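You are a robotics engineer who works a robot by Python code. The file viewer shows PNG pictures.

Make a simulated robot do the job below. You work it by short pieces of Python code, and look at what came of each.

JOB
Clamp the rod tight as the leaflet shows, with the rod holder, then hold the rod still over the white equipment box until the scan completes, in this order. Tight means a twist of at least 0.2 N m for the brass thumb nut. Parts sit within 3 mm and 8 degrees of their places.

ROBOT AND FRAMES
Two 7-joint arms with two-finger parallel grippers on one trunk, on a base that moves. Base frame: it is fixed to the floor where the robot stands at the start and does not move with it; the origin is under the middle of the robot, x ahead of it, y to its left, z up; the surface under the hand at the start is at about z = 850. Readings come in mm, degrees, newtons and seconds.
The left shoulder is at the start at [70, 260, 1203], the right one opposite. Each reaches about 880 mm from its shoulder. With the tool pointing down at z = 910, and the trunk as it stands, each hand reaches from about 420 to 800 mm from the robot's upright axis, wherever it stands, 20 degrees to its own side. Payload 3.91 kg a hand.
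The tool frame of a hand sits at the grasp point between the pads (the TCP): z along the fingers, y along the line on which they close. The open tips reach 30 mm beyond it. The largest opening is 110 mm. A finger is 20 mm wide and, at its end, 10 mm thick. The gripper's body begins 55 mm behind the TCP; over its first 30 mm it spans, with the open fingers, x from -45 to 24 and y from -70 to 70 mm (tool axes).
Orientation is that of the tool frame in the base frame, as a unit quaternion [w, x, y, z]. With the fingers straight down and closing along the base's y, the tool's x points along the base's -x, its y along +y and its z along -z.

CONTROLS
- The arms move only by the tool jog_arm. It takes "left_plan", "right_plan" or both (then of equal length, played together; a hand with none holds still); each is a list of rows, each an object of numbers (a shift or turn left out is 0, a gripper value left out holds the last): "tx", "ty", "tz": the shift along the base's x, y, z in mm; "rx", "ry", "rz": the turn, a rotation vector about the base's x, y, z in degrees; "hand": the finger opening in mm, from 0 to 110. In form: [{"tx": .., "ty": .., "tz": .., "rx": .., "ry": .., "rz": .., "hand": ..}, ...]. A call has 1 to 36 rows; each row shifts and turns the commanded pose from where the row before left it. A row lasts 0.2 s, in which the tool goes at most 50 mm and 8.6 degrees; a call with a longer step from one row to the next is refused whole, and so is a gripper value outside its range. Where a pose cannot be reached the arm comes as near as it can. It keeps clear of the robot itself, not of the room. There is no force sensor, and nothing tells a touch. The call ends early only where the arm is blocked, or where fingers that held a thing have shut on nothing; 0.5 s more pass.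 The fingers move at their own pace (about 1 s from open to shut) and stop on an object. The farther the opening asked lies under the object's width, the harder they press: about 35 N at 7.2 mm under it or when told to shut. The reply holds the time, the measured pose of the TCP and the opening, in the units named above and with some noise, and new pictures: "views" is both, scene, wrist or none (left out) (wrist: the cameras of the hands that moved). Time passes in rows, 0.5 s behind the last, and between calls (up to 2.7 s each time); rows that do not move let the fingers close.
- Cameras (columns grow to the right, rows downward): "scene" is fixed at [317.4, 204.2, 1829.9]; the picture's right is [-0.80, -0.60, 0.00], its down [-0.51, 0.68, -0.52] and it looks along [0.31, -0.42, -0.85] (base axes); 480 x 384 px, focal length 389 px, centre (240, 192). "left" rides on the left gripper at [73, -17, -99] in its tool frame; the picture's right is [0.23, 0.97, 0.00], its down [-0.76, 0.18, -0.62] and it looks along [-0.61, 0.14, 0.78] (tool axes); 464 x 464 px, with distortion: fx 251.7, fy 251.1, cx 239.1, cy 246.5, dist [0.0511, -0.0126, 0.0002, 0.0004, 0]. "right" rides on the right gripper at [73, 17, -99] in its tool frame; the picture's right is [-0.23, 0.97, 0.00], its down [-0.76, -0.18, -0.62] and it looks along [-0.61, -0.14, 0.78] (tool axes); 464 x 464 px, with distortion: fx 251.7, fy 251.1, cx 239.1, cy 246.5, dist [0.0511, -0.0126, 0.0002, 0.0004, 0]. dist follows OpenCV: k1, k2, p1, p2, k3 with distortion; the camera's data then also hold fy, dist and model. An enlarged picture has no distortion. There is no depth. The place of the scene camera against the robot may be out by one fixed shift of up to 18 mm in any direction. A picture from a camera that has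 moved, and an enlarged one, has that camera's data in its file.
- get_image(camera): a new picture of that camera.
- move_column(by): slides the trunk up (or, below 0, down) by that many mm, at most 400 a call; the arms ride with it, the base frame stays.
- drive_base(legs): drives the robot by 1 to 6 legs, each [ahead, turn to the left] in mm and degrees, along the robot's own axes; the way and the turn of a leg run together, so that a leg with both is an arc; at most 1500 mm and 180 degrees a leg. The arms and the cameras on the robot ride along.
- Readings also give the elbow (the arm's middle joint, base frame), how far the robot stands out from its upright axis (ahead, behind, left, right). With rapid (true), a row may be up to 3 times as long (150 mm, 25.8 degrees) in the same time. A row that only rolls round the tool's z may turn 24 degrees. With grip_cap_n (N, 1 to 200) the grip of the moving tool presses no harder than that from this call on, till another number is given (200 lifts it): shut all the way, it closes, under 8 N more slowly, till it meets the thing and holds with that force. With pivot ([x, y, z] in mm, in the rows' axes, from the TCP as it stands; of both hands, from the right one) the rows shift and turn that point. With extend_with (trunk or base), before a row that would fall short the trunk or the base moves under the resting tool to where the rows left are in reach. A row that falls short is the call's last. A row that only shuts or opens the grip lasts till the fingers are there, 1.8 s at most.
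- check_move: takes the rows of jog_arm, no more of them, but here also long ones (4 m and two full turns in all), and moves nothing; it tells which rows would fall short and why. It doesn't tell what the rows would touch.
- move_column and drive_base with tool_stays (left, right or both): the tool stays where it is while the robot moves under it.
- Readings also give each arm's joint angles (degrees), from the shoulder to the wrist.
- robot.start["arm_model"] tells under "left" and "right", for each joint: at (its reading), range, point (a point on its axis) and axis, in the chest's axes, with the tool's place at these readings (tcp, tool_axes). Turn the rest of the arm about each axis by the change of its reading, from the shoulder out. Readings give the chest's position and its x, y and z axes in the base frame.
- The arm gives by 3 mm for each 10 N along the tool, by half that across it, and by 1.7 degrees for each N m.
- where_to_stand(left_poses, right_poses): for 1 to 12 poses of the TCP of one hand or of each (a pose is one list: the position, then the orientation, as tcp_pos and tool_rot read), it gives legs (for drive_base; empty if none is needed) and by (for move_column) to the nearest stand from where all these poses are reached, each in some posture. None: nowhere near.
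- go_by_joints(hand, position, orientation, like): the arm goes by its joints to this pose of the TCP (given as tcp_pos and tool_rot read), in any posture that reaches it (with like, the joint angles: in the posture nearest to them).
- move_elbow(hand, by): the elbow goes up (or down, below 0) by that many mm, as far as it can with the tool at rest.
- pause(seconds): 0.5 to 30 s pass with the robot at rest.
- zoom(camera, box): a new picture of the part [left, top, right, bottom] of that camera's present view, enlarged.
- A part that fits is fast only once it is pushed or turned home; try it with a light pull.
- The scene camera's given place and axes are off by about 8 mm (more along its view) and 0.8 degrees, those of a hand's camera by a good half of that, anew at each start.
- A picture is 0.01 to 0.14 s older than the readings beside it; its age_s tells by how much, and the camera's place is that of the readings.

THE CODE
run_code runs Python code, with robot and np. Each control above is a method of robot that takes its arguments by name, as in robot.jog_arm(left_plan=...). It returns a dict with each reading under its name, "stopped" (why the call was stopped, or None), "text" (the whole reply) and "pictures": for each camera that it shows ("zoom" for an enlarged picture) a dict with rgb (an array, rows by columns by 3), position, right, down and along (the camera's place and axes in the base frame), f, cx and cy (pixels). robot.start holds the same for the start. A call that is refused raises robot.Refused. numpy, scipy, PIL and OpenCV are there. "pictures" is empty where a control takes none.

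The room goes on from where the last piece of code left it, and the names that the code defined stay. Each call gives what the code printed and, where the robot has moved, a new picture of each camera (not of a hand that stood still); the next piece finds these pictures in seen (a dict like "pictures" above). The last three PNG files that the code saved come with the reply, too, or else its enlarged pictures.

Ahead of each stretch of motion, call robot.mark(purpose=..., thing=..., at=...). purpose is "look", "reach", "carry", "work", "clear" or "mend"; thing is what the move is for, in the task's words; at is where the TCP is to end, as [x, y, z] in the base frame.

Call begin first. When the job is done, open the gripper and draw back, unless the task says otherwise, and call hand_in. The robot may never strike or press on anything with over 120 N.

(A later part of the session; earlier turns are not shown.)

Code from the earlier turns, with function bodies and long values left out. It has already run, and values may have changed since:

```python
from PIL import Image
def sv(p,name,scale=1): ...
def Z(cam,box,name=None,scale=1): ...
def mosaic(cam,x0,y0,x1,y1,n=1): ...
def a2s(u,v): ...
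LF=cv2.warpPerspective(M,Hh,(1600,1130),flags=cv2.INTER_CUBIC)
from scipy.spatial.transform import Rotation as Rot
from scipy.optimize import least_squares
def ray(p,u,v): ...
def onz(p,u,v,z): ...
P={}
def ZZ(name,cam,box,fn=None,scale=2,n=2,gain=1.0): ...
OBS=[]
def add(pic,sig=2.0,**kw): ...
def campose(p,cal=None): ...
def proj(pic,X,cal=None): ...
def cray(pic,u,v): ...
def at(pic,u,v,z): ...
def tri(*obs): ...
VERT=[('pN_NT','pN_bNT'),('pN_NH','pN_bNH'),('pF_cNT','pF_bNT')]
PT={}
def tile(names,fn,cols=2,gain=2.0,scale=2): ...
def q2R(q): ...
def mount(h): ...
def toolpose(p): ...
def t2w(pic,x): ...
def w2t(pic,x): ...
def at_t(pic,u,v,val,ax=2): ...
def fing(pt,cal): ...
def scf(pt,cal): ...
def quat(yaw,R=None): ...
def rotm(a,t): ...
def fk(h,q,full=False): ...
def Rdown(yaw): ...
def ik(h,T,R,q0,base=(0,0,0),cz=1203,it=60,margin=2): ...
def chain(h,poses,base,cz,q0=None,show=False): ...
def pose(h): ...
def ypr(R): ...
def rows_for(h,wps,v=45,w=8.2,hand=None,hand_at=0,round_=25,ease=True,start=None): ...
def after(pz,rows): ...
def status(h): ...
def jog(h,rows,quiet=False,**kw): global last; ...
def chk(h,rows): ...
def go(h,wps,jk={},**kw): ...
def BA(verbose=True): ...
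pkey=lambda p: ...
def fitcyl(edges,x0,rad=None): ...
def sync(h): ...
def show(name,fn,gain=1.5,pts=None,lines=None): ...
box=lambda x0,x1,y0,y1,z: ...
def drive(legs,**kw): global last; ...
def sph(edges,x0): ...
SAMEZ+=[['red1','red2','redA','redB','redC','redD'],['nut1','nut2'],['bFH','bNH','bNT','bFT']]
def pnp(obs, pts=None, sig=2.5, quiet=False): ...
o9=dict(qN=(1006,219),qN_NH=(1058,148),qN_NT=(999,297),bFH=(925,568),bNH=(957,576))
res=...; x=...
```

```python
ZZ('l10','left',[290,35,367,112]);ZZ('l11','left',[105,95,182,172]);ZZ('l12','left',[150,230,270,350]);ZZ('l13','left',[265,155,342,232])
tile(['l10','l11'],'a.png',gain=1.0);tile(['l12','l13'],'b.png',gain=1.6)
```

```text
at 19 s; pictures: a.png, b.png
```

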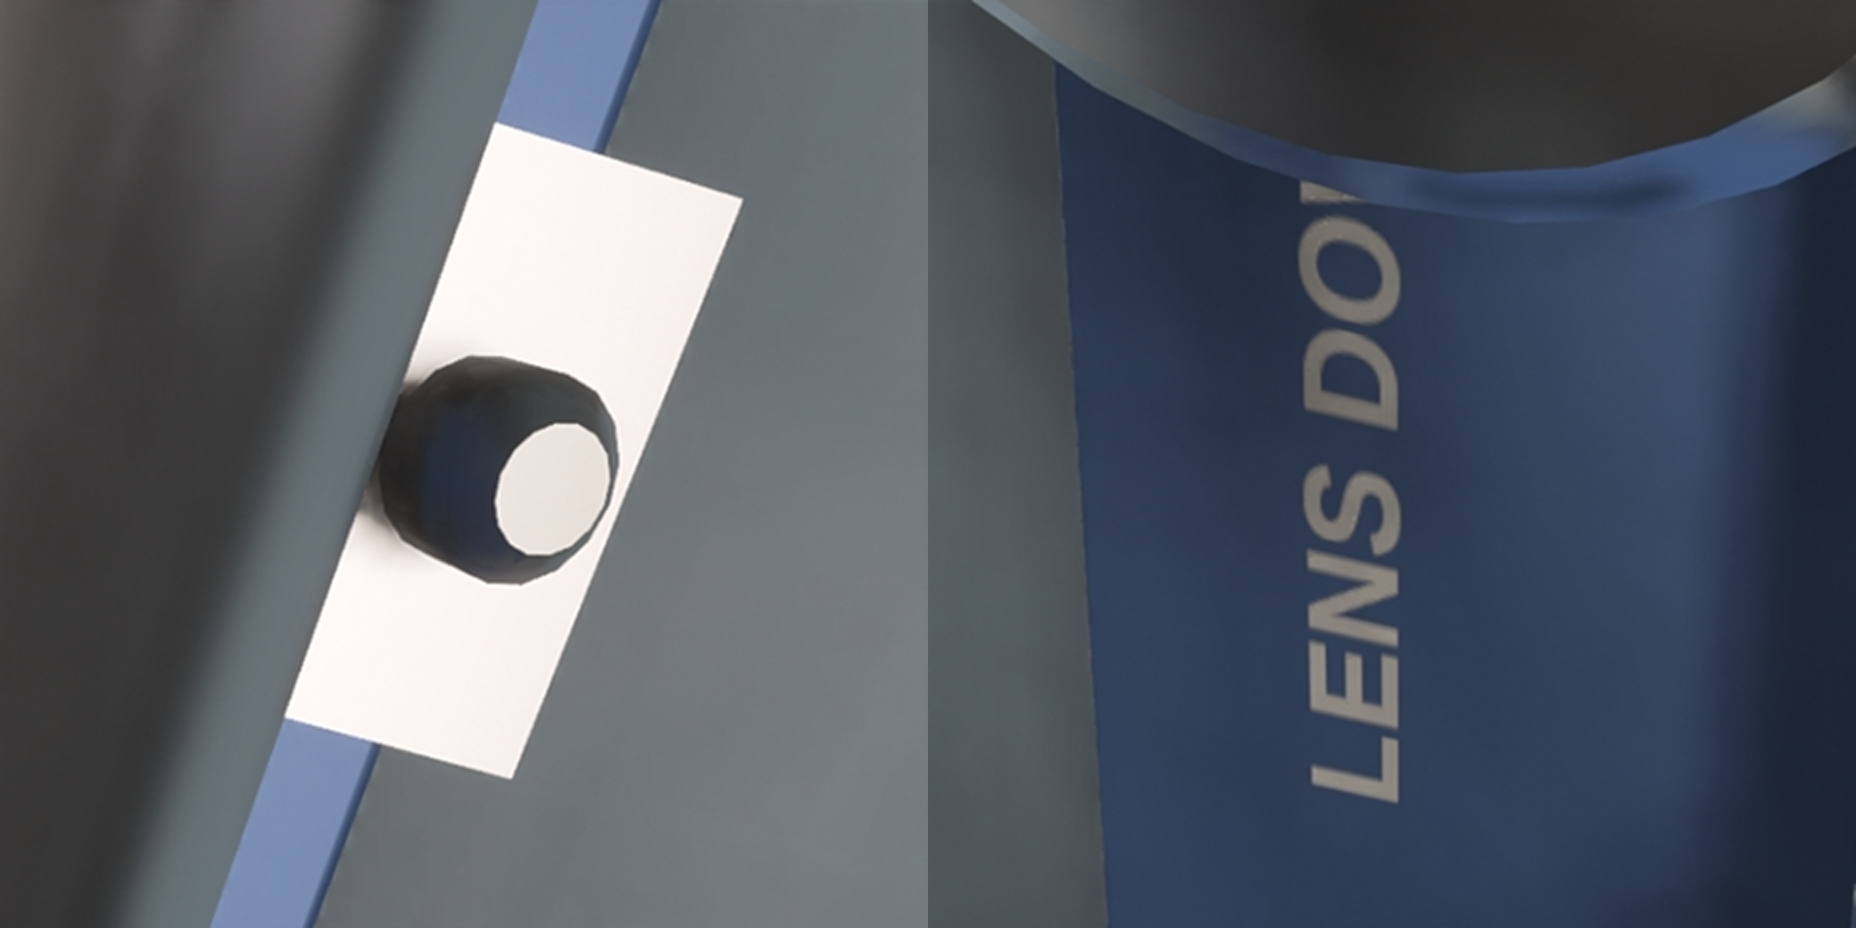

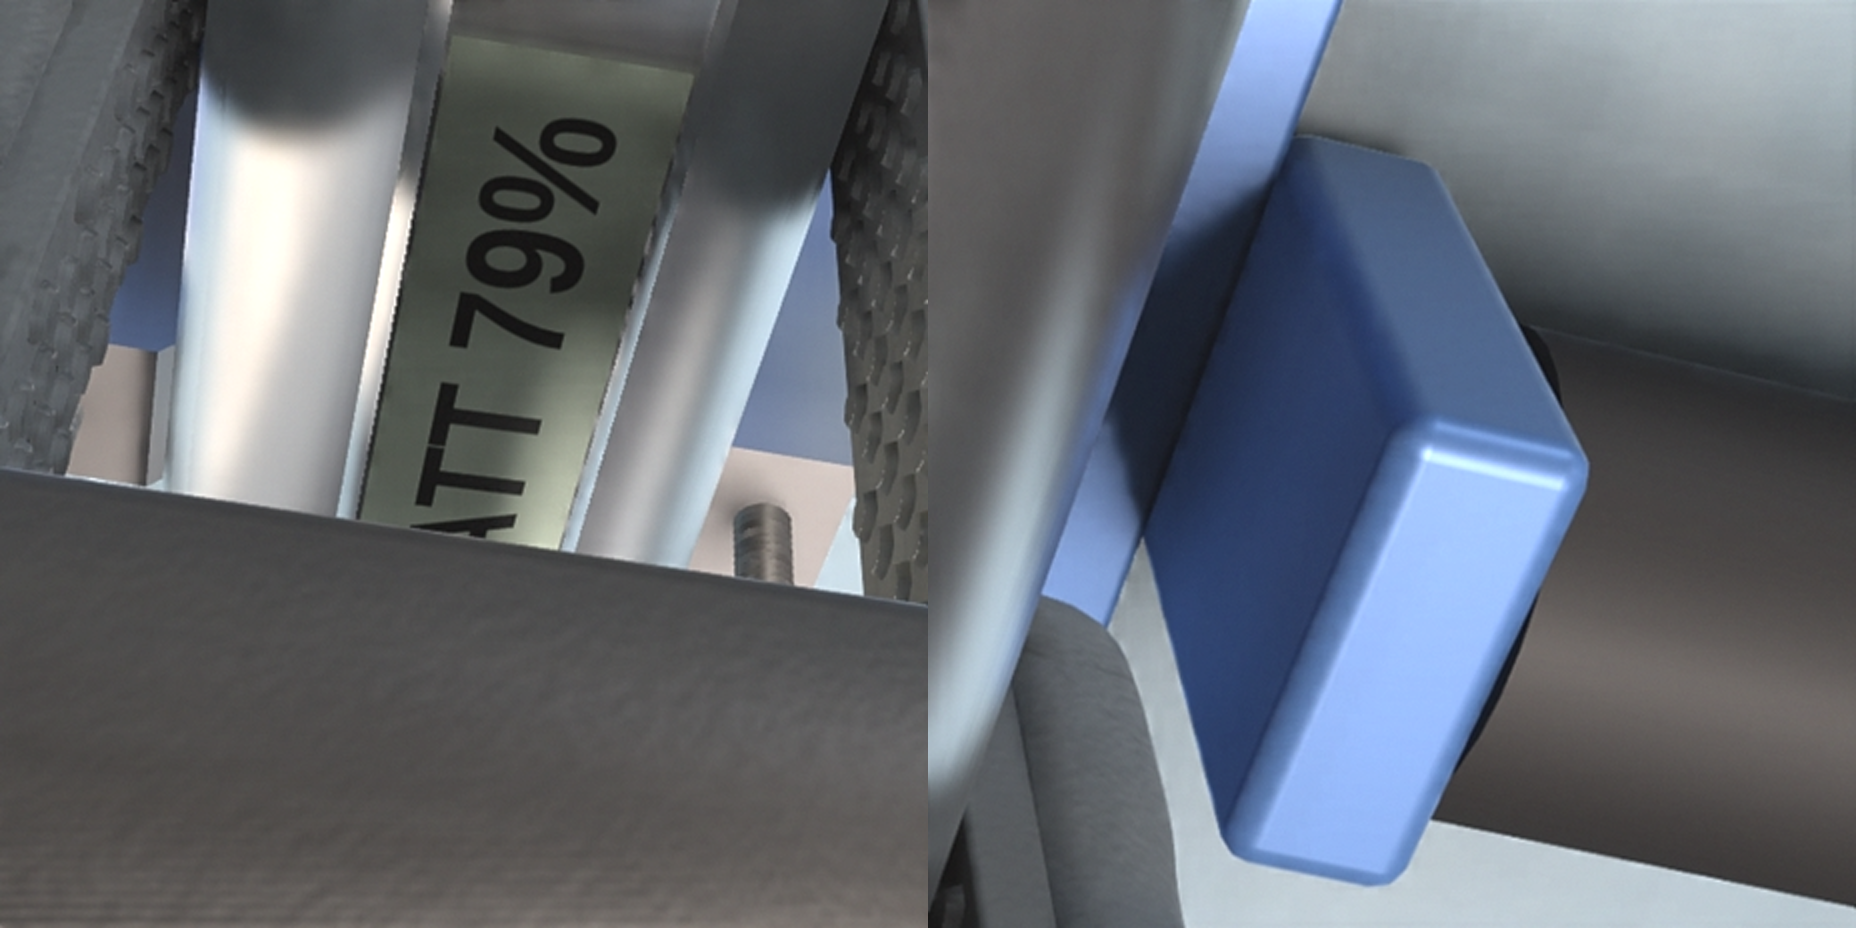

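```python
OBS[:]=[o for o in OBS if o[0]!='l9']
add('l10',sig=5,qN=(553,489),qN_NH=(743,199),qN_NT=(513,779));add('l11',sig=4,Lc=(470,803));add('s1',Lc=(395,114));add('s2',Lc=(156,655));add('l1',Lc=(81,632));add('l8',Lc=(253,172))
add('l12',sig=3,pF_NH=(158,351),sNb=(764,524));add('l13',sig=6,bFH=(500,453),bNH=(631,482),bNT=(455,870),bFT=(314,846))
add('r9',plFH=(258,768),qF=(719,757))
SAMEZ[0].append('Lc');SAMEZ[1].append('sNb');VERT.append(('sN','sNb'))
BA(['plNT','plNH','sN','sF','qN','qF','pN_cFT','pF_cNT','hole','btn','red2'])
ob=[o[:4] for o in OBS if o[0] in('l10','l11','l12','l13')]
T,R=pnp(ob,sig=4)
mid=(PT['sN']+PT['sF'])/2; print('mid studs in tool',(mid-T)@R,'qN',(PT['qN']-T)@R,'qF',(PT['qF']-T)@R)
x,res=fitcyl([('l9',558,350),('l12',165,490),('l12',207,10),('l9',888,440),('l12',688,565),('l12',885,5),('l10',497,121),('l10',286,716)],[643,927,1.7,0,22,-248],22);print(x,res)
for y in(-170,-320): print(w2t('l9',[x[0]-np.tan(np.radians(x[2]))*(y+248),y,x[1]]))
```

```text
cost 34.37027680709646 n 223
scene [-6.47  0.24 10.82  0.76 -0.61  0.32] +- [2.58 2.46 1.99 0.16 0.16 0.13]
left [10.16 -1.    2.82  0.05 -0.35  0.14] +- [0.45 0.41 0.33 0.15 0.15 0.1 ]
right [-1.25 -1.61 -7.44 -0.07 -0.73  0.29] +- [0.42 0.38 0.39 0.12 0.13 0.08]
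  pe left [ 314  -41 1212] [-0.34 -0.13 -0.16  0.01 -0.03  0.02]
  pe left [ 596   -2 1085] [ 0.09 -0.24  0.07  0.02  0.01 -0.01]
  pe left [ 662 -320 1038] [-0.19 -0.74  0.79  0.02 -0.01 -0.05]
  pe left [ 667 -308 1108] [ 0.63  0.77 -0.23 -0.02  0.01  0.06]
  pe right [ 330 -412 1235] [ 0.01  0.19 -0.2  -0.01 -0.03 -0.04]
  pe right [ 330 -412 1312] [-0.07  0.12 -0.21  0.01  0.01  0.03]
  pe right [ 647 -583 1312] [ 0.24  0.26  0.14 -0.01  0.    0.04]
  pe right [ 648 -582 1312] [ 0.02  0.33  0.1  -0.02 -0.01  0.03]
  pe scene [ 317  204 1830] [-0.14  0.18  0.08 -0.02 -0.04  0.02]
bad ('l13', 'bFT', array([7.23, 0.42]))
btn [576.8   48.46 901.63] [0.66 0.7  1.36]
hole [ 681.46 -319.04  856.56] [0.68 0.59 0.92]
pF_cNT [ 663.97 -160.13  896.44] [0.61 0.58 0.94]
pN_cFT [ 618.82 -161.06  896.44] [0.67 0.72 0.96]
plNH [ 600.49 -361.09  856.54] [0.61 0.55 0.91]
plNT [ 594.21 -139.97  856.5 ] [0.53 0.56 0.92]
qF [ 714.75 -318.27  911.48] [0.64 0.61 0.82]
qN [ 613.   -321.12  911.45] [0.5  0.47 0.8 ]
red2 [ 808.86 -535.13  858.15] [0.96 0.81 1.18]
sF [ 677.54 -169.5   922.14] [0.71 0.73 0.83]
sN [ 605.55 -171.41  922.14] [0.48 0.52 0.8 ]
pnp d [ 0.17 -0.07 -1.2   0.04 -0.07  0.04] -> [ 642.89 -247.98  937.02] [91.87  0.02 -0.27] res [ 1.6  -0.62  0.25  1.3  -0.68 -0.39  0.19  1.81 -1.65  2.03 -1.78 -2.66 -2.77 -1.41 -0.58 -2.36 -3.41  0.78  6.7   1.31]
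mid studs in tool [-77.52  -1.11  14.91] qN [72.14 32.38 25.4 ] qF [ 72.6  -69.41  25.84]
[642.68 925.35   1.74  -0.05  22.  ] [-0.04 -0.08  0.11  0.4  -0.   -0.18 -0.12 -0.1  -0.03  0.  ]
[-77.95  -0.03  12.84]
[72.12  0.22 12.89]
at 19 s; pictures: none, as the robot has not moved
```

```python
sync('left')
jog('left',[dict(tx=1.1,tz=-3),dict(tz=-6),dict(tz=-7),dict(tz=-7),dict(tz=-6),dict(tz=-6),dict(tz=-5),dict(tz=-3.5),dict(tz=-2)])
ZZ('l14','left',[0,0,464,464],'a.png',gain=1.3,scale=3)
ZZ('s14','scene',[215,160,295,224],'b.png',gain=1.6)
ZZ('r10','right',[364,10,464,110],'c.png',gain=1.5)
```

```text
left cmd [ 643.83 -247.91  892.71] [91.83 -0.02 -0.2 ] | cam [ 644.06 -248.82  898.  ] [91.48  0.14 -0.25] | read [ 642.  -247.5  897.6] w 43.1 q [  90  -17 -116   92  -64   -1  -80] t 21.2
at 21 s; pictures: scene, left, a.png, b.png, c.png
```

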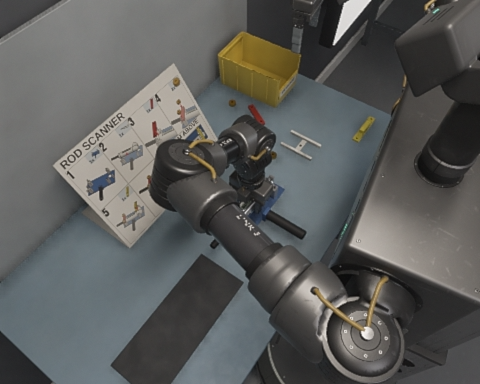

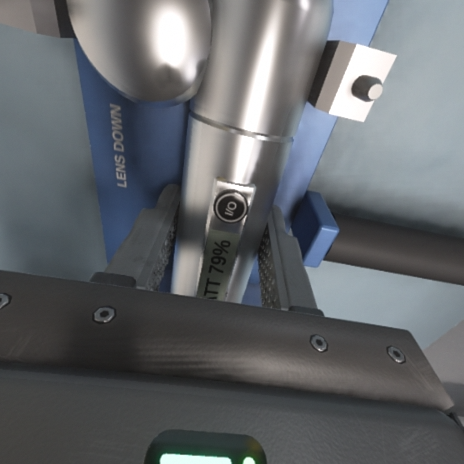

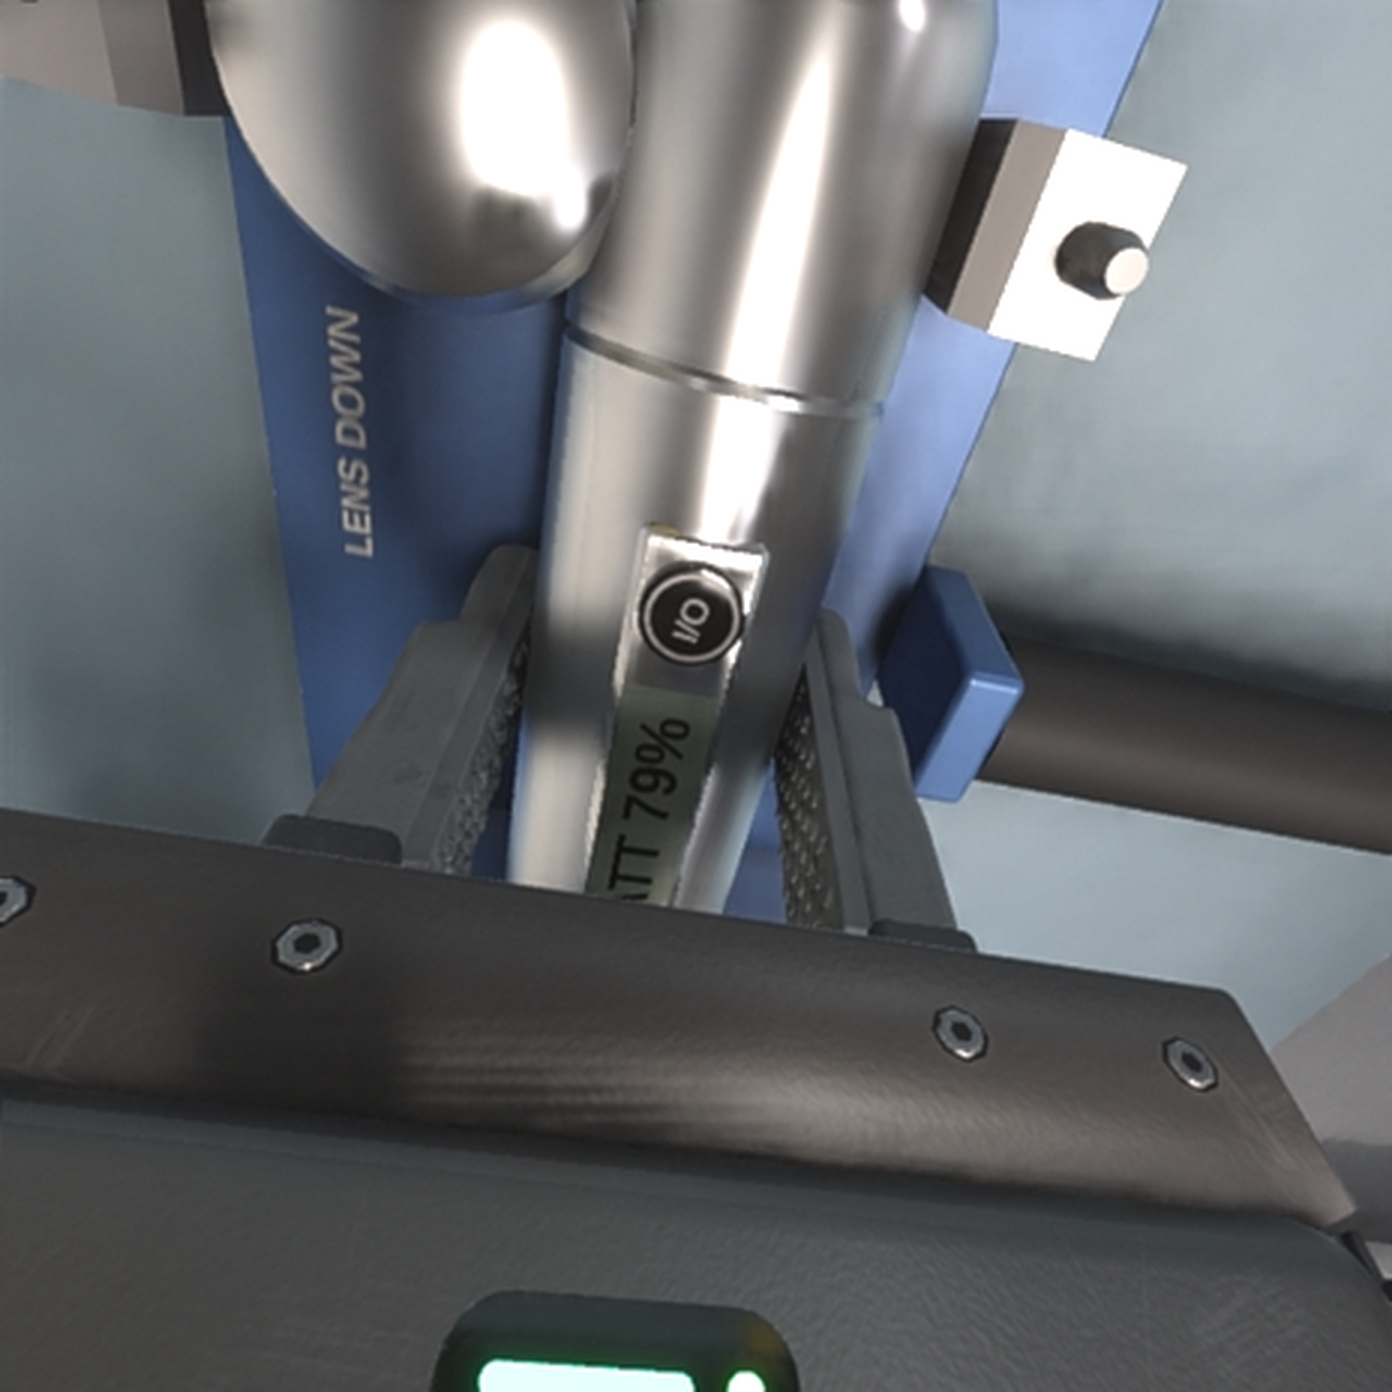

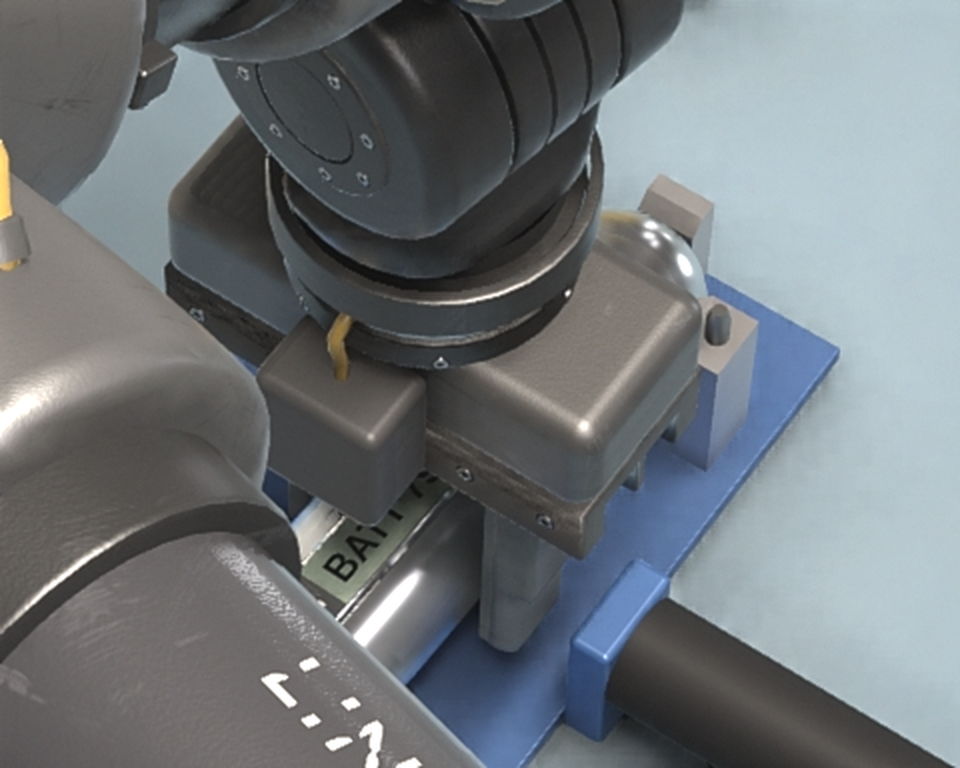

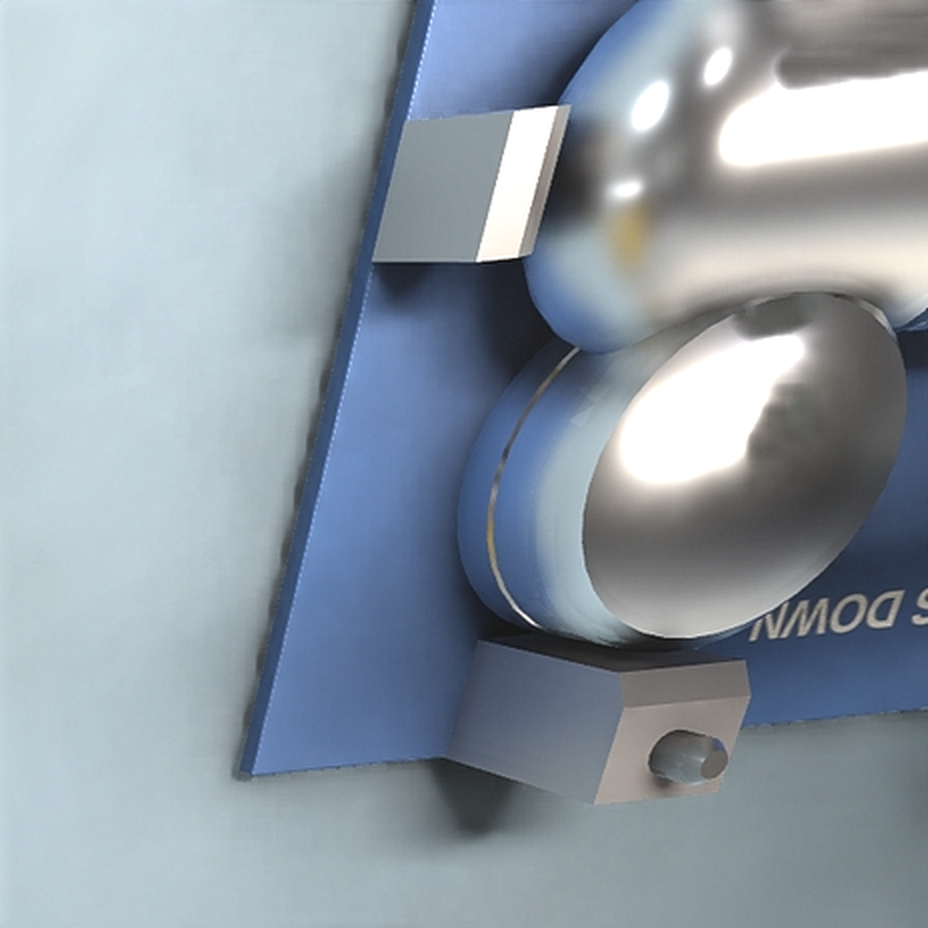

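```python
T,R=pnp([('l14','qN',1126,271),('l14','qN_NH',1188,166),('l14','qN_NT',1094,361),('l14','Lc',371,558),('l14','bFH',974,680),('l14','bNH',1014,690)])
x,res=fitcyl([('l14',564,345),('l14',540,560),('l14',508,880),('l14',884,420),('l14',822,615),('l14',722,910),('l14',975,140)],[643,885,1.7,3,22,-248],22);print(x,res,toolpose('l14')[0])
b=at('l14',691,613,x[1]+24.8-22*np.tan(np.radians(x[3])));print('btn',b,b+T-toolpose('l14')[0],w2t('l14',b))
ZZ('s15','scene',[190,200,270,264],'a.png',gain=1.8)
show('s15','a.png',1.8,lines=[[[641.6-np.tan(np.radians(1.65))*(y+170),y,z] for y in (-150,-72)] for z in (878.5,)])
ZZ('l15','left',[150,170,290,310],'b.png',gain=1.8)
Image.fromarray(LF).crop((1040,680,1300,900)).resize((1040,880),Image.LANCZOS).save('c.png')
```

```text
pnp d [-0.47  0.19  0.61  0.02  0.02 -0.06] -> [ 643.58 -248.63  898.61] [91.43  0.16 -0.23] res [ 1.34 -0.17 -1.17  0.06 -0.34 -0.89  0.86 -0.48 -1.22  2.09  0.64 -0.14]
[643.78 884.46   1.64   3.46  22.  ] [-0.24  0.09  0.14 -0.07  0.31  0.   -0.25  0.23  0.  ] [ 644.06 -248.82  898.  ]
btn [ 644.18 -274.55  907.93] [ 643.71 -274.37  908.54] [ 25.71   0.5  -10.  ]
at 21 s; pictures: a.png, b.png, c.png
```

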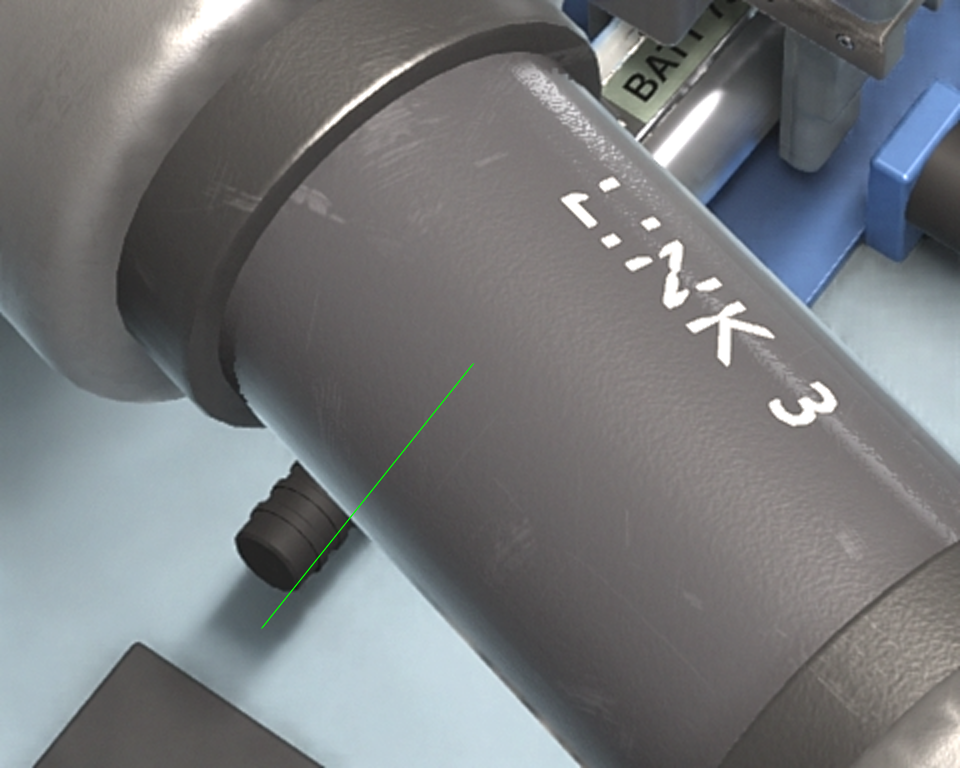

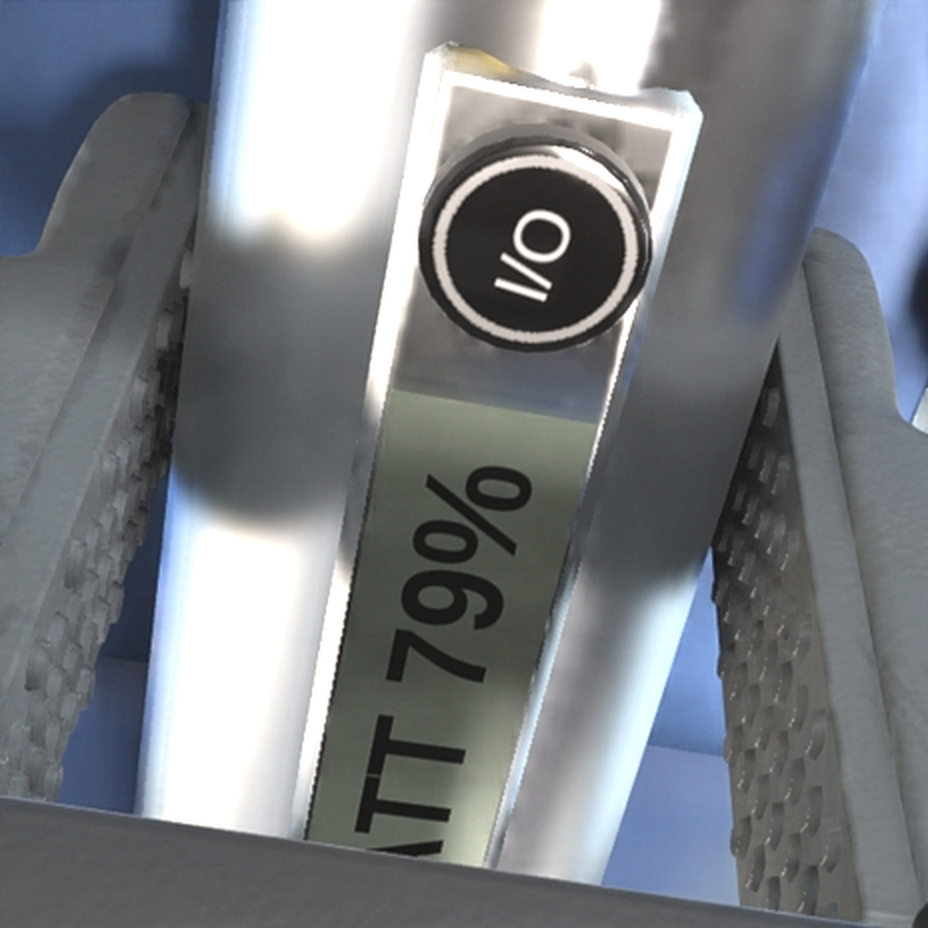

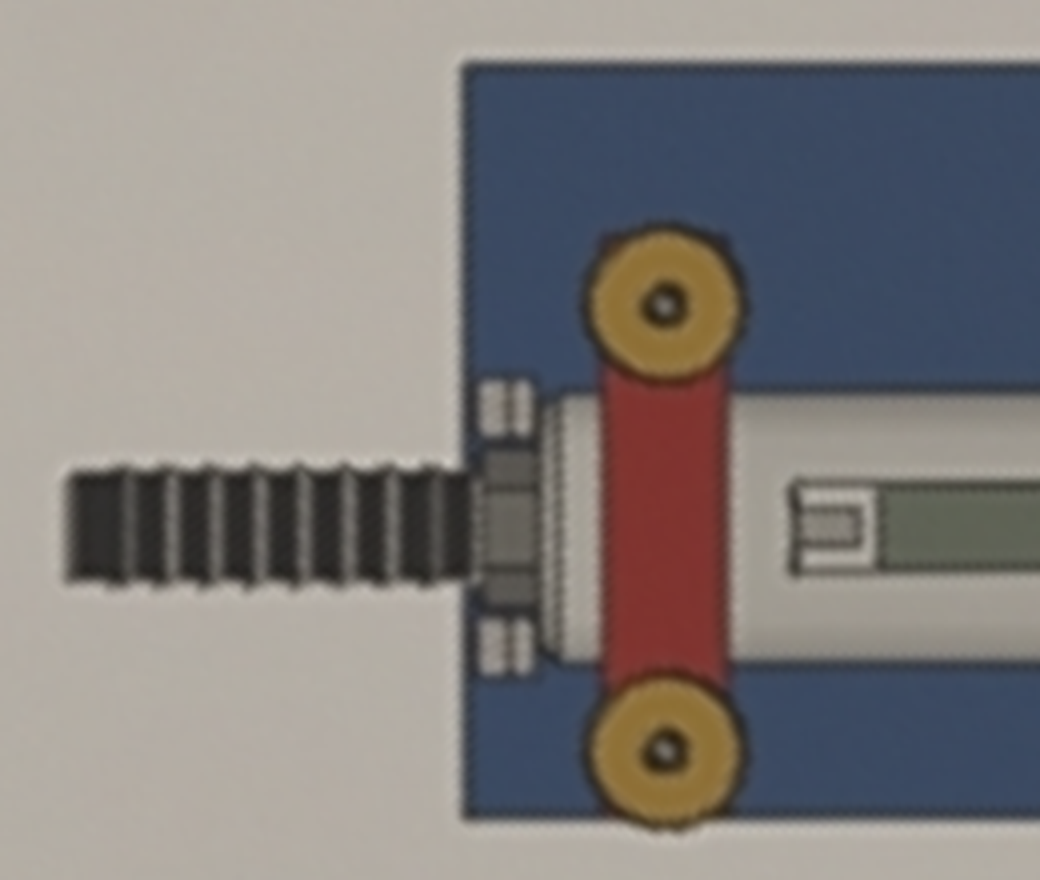

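```python
def fixpic(pic,T2,R2,new=None):
    p=dict(P[pic]);t,Rm=mount(p['cam']);Rc=R2@Rm
    p.update(position=T2+R2@t,right=Rc[:,0],down=Rc[:,1],along=Rc[:,2]);P[new or pic+'f']=p
T2,R2=pnp([('r10','plFH',252,774),('r10','qF',713,763)]);fixpic('r10',T2,R2)
def sph(edges,x0):
    return least_squares(lambda x:[np.linalg.norm(np.cross(x-cray(*e)[0],cray(*e)[1]))-22 for e in edges],x0)
s=sph([('r10f',*q) for q in [(636,0),(590,50),(561,100),(524,262),(535,305),(570,345)]]+[('s14',*q) for q in [(640,212),(682,238),(705,290)]],[645,-328,880]);print(s.x,s.fun)
print('stop',tri(('r10f',571,104),('r4',531,420),('s2',634,419),('r1',616,454)),tri(('r10f',531,254),('r4',539,484),('s2',577,388)))
print('tail stop',tri(('r5',628,619),('l1',624,620),('r2',589,652)),tri(('r5',668,624),('l1',641,641),('r2',636,660),('s1',296,452)))
T2,R2=pnp([('r9','plFH',258,768),('r9','qF',719,757)]);fixpic('r9',T2,R2)
s=sph([('r9f',*q) for q in [(807,0),(765,55),(733,125),(718,205),(725,285),(755,332)]]+[('s13',*q) for q in [(640,97),(693,127),(718,185)]],[645,-328,925]);print('hover',s.x,s.fun)
o,d=cray('s15',264,563);print('boot end',o+d*(638.6-o[0])/d[0])
```

```text
pnp d [-0.03 -0.29  0.02 -0.    0.02 -0.17] -> [ 720.05 -585.82 1212.4 ] [10.02  0.14 -0.05] res [-0.17 -0.97  0.12  0.85]
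[ 645.52 -328.06  880.04] [ 0.38  0.   -0.7  -0.36  0.27  0.75 -0.44  0.15  0.63]
stop (array([ 638.13, -351.16,  883.46]), [0.75, 0.12, 0.69, 0.5]) (array([ 654.31, -350.85,  883.49]), [0.46, 0.17, 0.37])
tail stop (array([ 656.47, -148.96,  878.  ]), [0.37, 0.17, 0.21]) (array([ 654.74, -145.83,  883.36]), [0.24, 1.11, 0.07, 0.92])
pnp d [ 0.14 -0.13  0.43  0.    0.01 -0.13] -> [ 722.11 -586.19 1213.46] [10.19  0.03  0.07] res [-0.36 -0.61  0.3   0.58]
hover [ 644.95 -328.51  925.13] [ 0.41  0.25 -0.3  -0.68  0.05  0.64  0.   -0.09  0.13]
boot end [638.6  -75.69 906.33]
at 21 s; pictures: none, as the robot has not moved
```

```python
robot.mark(purpose='mend',thing='rod',at=[644,-248,891])
rows=[dict(tz=7),dict(tz=4,rx=-2.4,ty=-.4),dict(tz=4,rx=-2.4,ty=-.8),dict(tz=2.5,rx=-1.6,ty=-.8)]
sync('left');jog('left',rows,pivot=[0,0,-12.8])
ZZ('l16','left',[0,0,464,464],'a.png',gain=1.3,scale=3)
ZZ('s16','scene',[190,200,270,264],'b.png',gain=1.6)
ZZ('r11','right',[364,10,464,110],'c.png',gain=1.5)
```

```text
left cmd [ 644.06 -250.82  915.5 ] [91.5  -6.26 -0.25] | cam [ 643.35 -247.67  911.71] [91.53 -6.6   0.16] | read [ 641.6 -247.8  909.9] w 43.1 q [  90  -12 -113   97  -60   -4  -81] t 22.3
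at 22 s; pictures: scene, left, a.png, b.png, c.png
```

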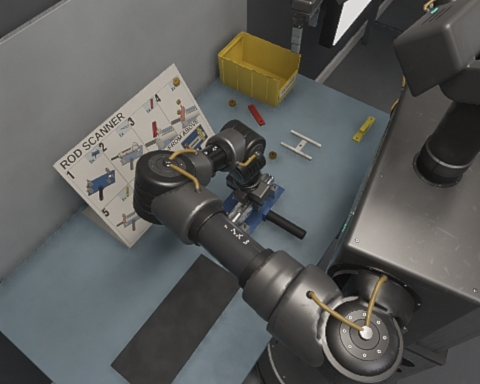

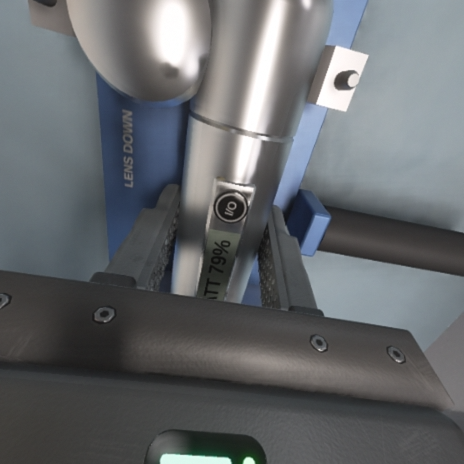

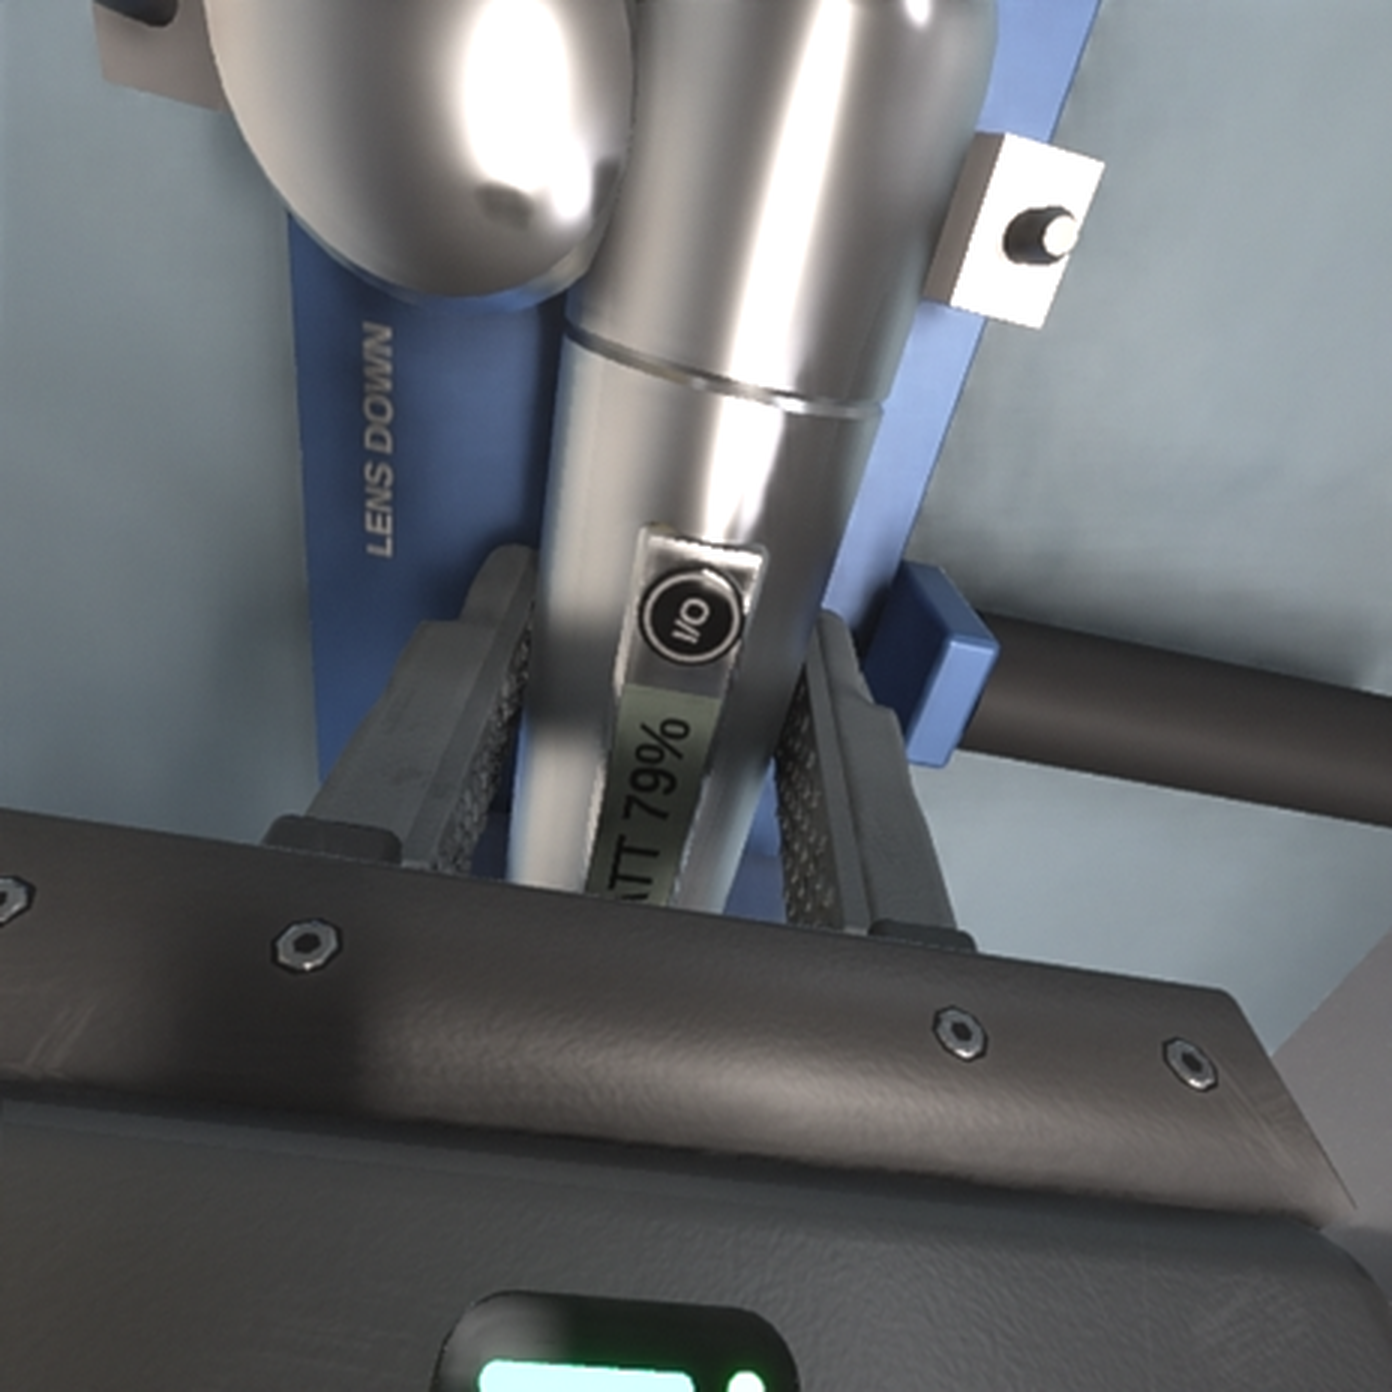

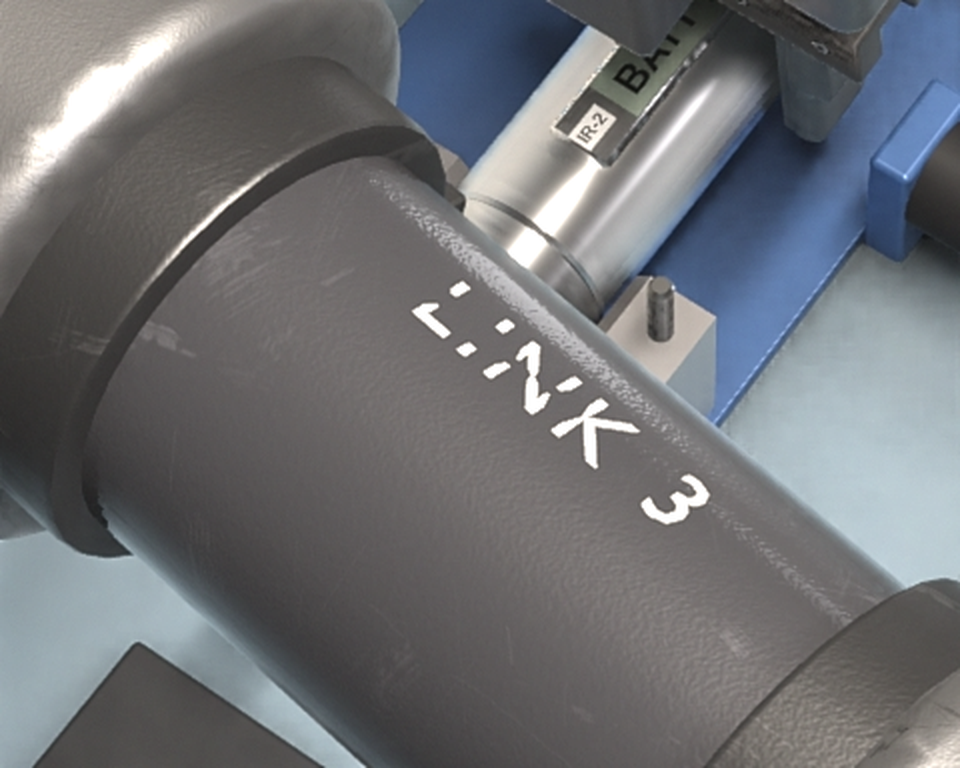

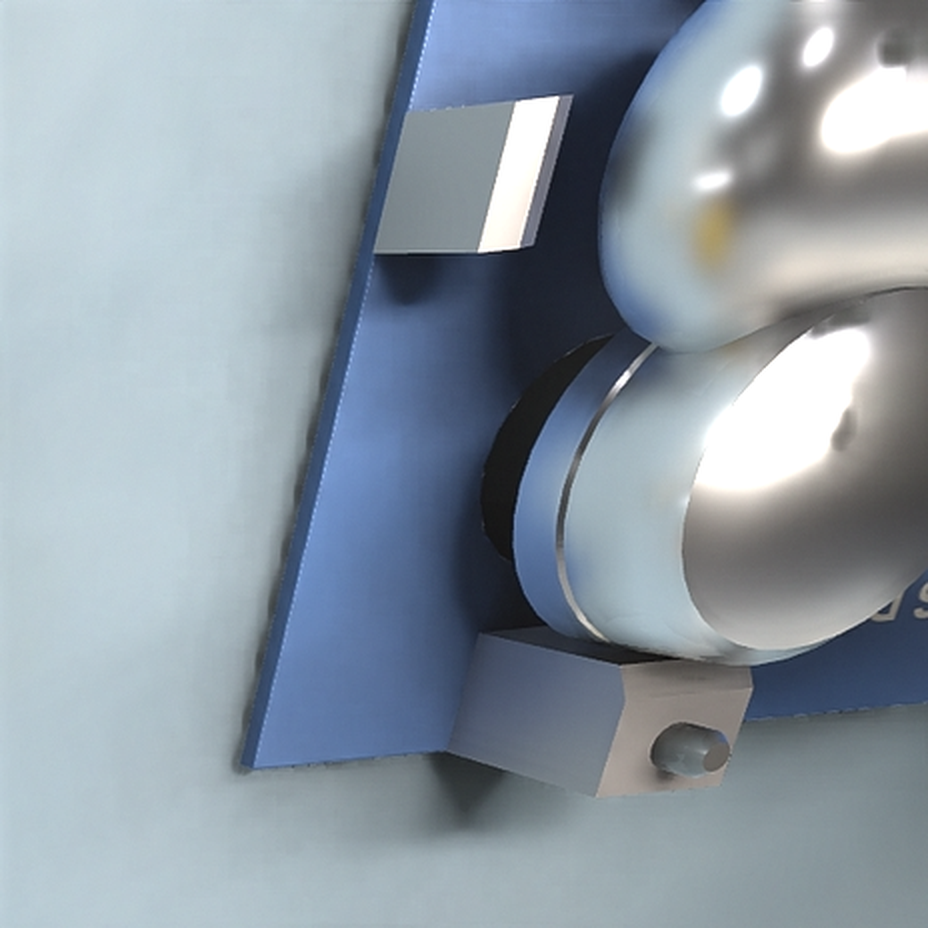

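```python
T,R=pnp([('l16','qN',1059,236),('l16','qN_NH',1105,162),('l16','qN_NT',1040,329),('l16','Lc',391,558),('l16','bFH',954,641),('l16','bNH',990,650)])
print('grip pt',T+R@[0,0,12.8],'btn',T+R@[25.7,.5,-10])
T2,R2=pnp([('r11','plFH',255,767),('r11','qF',716,755)]);fixpic('r11',T2,R2)
E=[('r11f',*q) for q in [(703,0),(661,55),(620,135),(599,225),(608,295),(640,337)]]
for z in (897,899,901):
    s=least_squares(lambda x:[np.linalg.norm(np.cross(np.r_[x,z]-cray(*e)[0],cray(*e)[1]))-22 for e in E],[645,-328]);print(z,s.x,s.fun)
for z in (919,921,923): print('ir',at('s16',592,129,z),'groove',at('s16',530,226,z-0.5))
print('ir on mat',PT['ir'],'groove',at('s7',440,397,PT['ir'][2]-.5),'tail',at('s7',311,428,PT['ir'][2]-22.5),at('s7',470,563,PT['ir'][2]-22.5))
print(fitcyl([('s16',587,28),('s16',463,178),('s16',775,105),('s16',643,272)],[643,899,1.7,0,22,-170],22))
for z in (897,899,901): print(z,at('s16',463,178,z-2),at('s16',643,272,z+2))
```

```text
pnp d [ 0.85  0.25 -1.26  0.02 -0.01 -0.17] -> [ 644.2  -247.42  910.45] [91.36 -6.57  0.18] res [ 2.21 -0.7  -1.93  1.44 -0.23 -1.61  0.36 -0.33 -1.53  1.62  0.79 -0.29]
grip pt [ 644.16 -248.89  897.74] btn [ 644.35 -271.81  923.33]
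pnp d [-0.32  0.92  0.77  0.02  0.03 -0.15] -> [ 722.12 -585.2  1213.54] [10.14 -0.03  0.05] res [-0.18 -1.02  0.25  0.92]
897 [ 646.31 -326.72] [ 0.79  0.   -0.63 -0.43  0.24  0.52]
899 [ 646.27 -327.8 ] [ 0.76  0.   -0.61 -0.41  0.24  0.49]
901 [ 646.23 -328.87] [ 0.73 -0.   -0.59 -0.39  0.24  0.46]
ir [ 641.74 -196.23  919.  ] groove [ 638.19 -168.91  918.5 ]
ir [ 641.04 -195.34  921.  ] groove [ 637.49 -168.08  920.5 ]
ir [ 640.34 -194.45  923.  ] groove [ 636.8  -167.26  922.5 ]
ir on mat [576.05 124.35 899.62] groove [572.91 151.05 899.12] tail [594.93 168.96 877.12] [553.86 168.79 877.12]
(array([637.73, 907.84,   1.47,   0.  ,  22.  ]), array([-0.03,  0.03, -0.02,  0.02,  0.  ,  0.  ]))
897 [ 665.95 -179.37  895.  ] [ 617.73 -182.71  899.  ]
899 [ 665.22 -178.54  897.  ] [ 617.09 -181.87  901.  ]
901 [ 664.48 -177.71  899.  ] [ 616.46 -181.03  903.  ]
at 22 s; pictures: none, as the robot has not moved
```

```python
sync('left')
jog('left',[dict(ty=-2,tz=-.5),dict(tz=-2.5),dict(tz=-3),dict(tz=-3)])
ZZ('l17','left',[0,0,464,464],'a.png',gain=1.3,scale=3)
ZZ('s17','scene',[190,200,270,264],'b.png',gain=1.6)
ZZ('r12','right',[364,10,464,110],'c.png',gain=1.5)
```

```text
left cmd [ 643.35 -249.67  902.71] [91.53 -6.6   0.16] | cam [ 642.98 -250.48  902.16] [91.53 -6.49 -0.02] | read [ 641.7 -250.4  901.7] w 43.1 q [  89  -12 -114   96  -60   -4  -81] t 24.0
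at 24 s; pictures: scene, left, a.png, b.png, c.png
```

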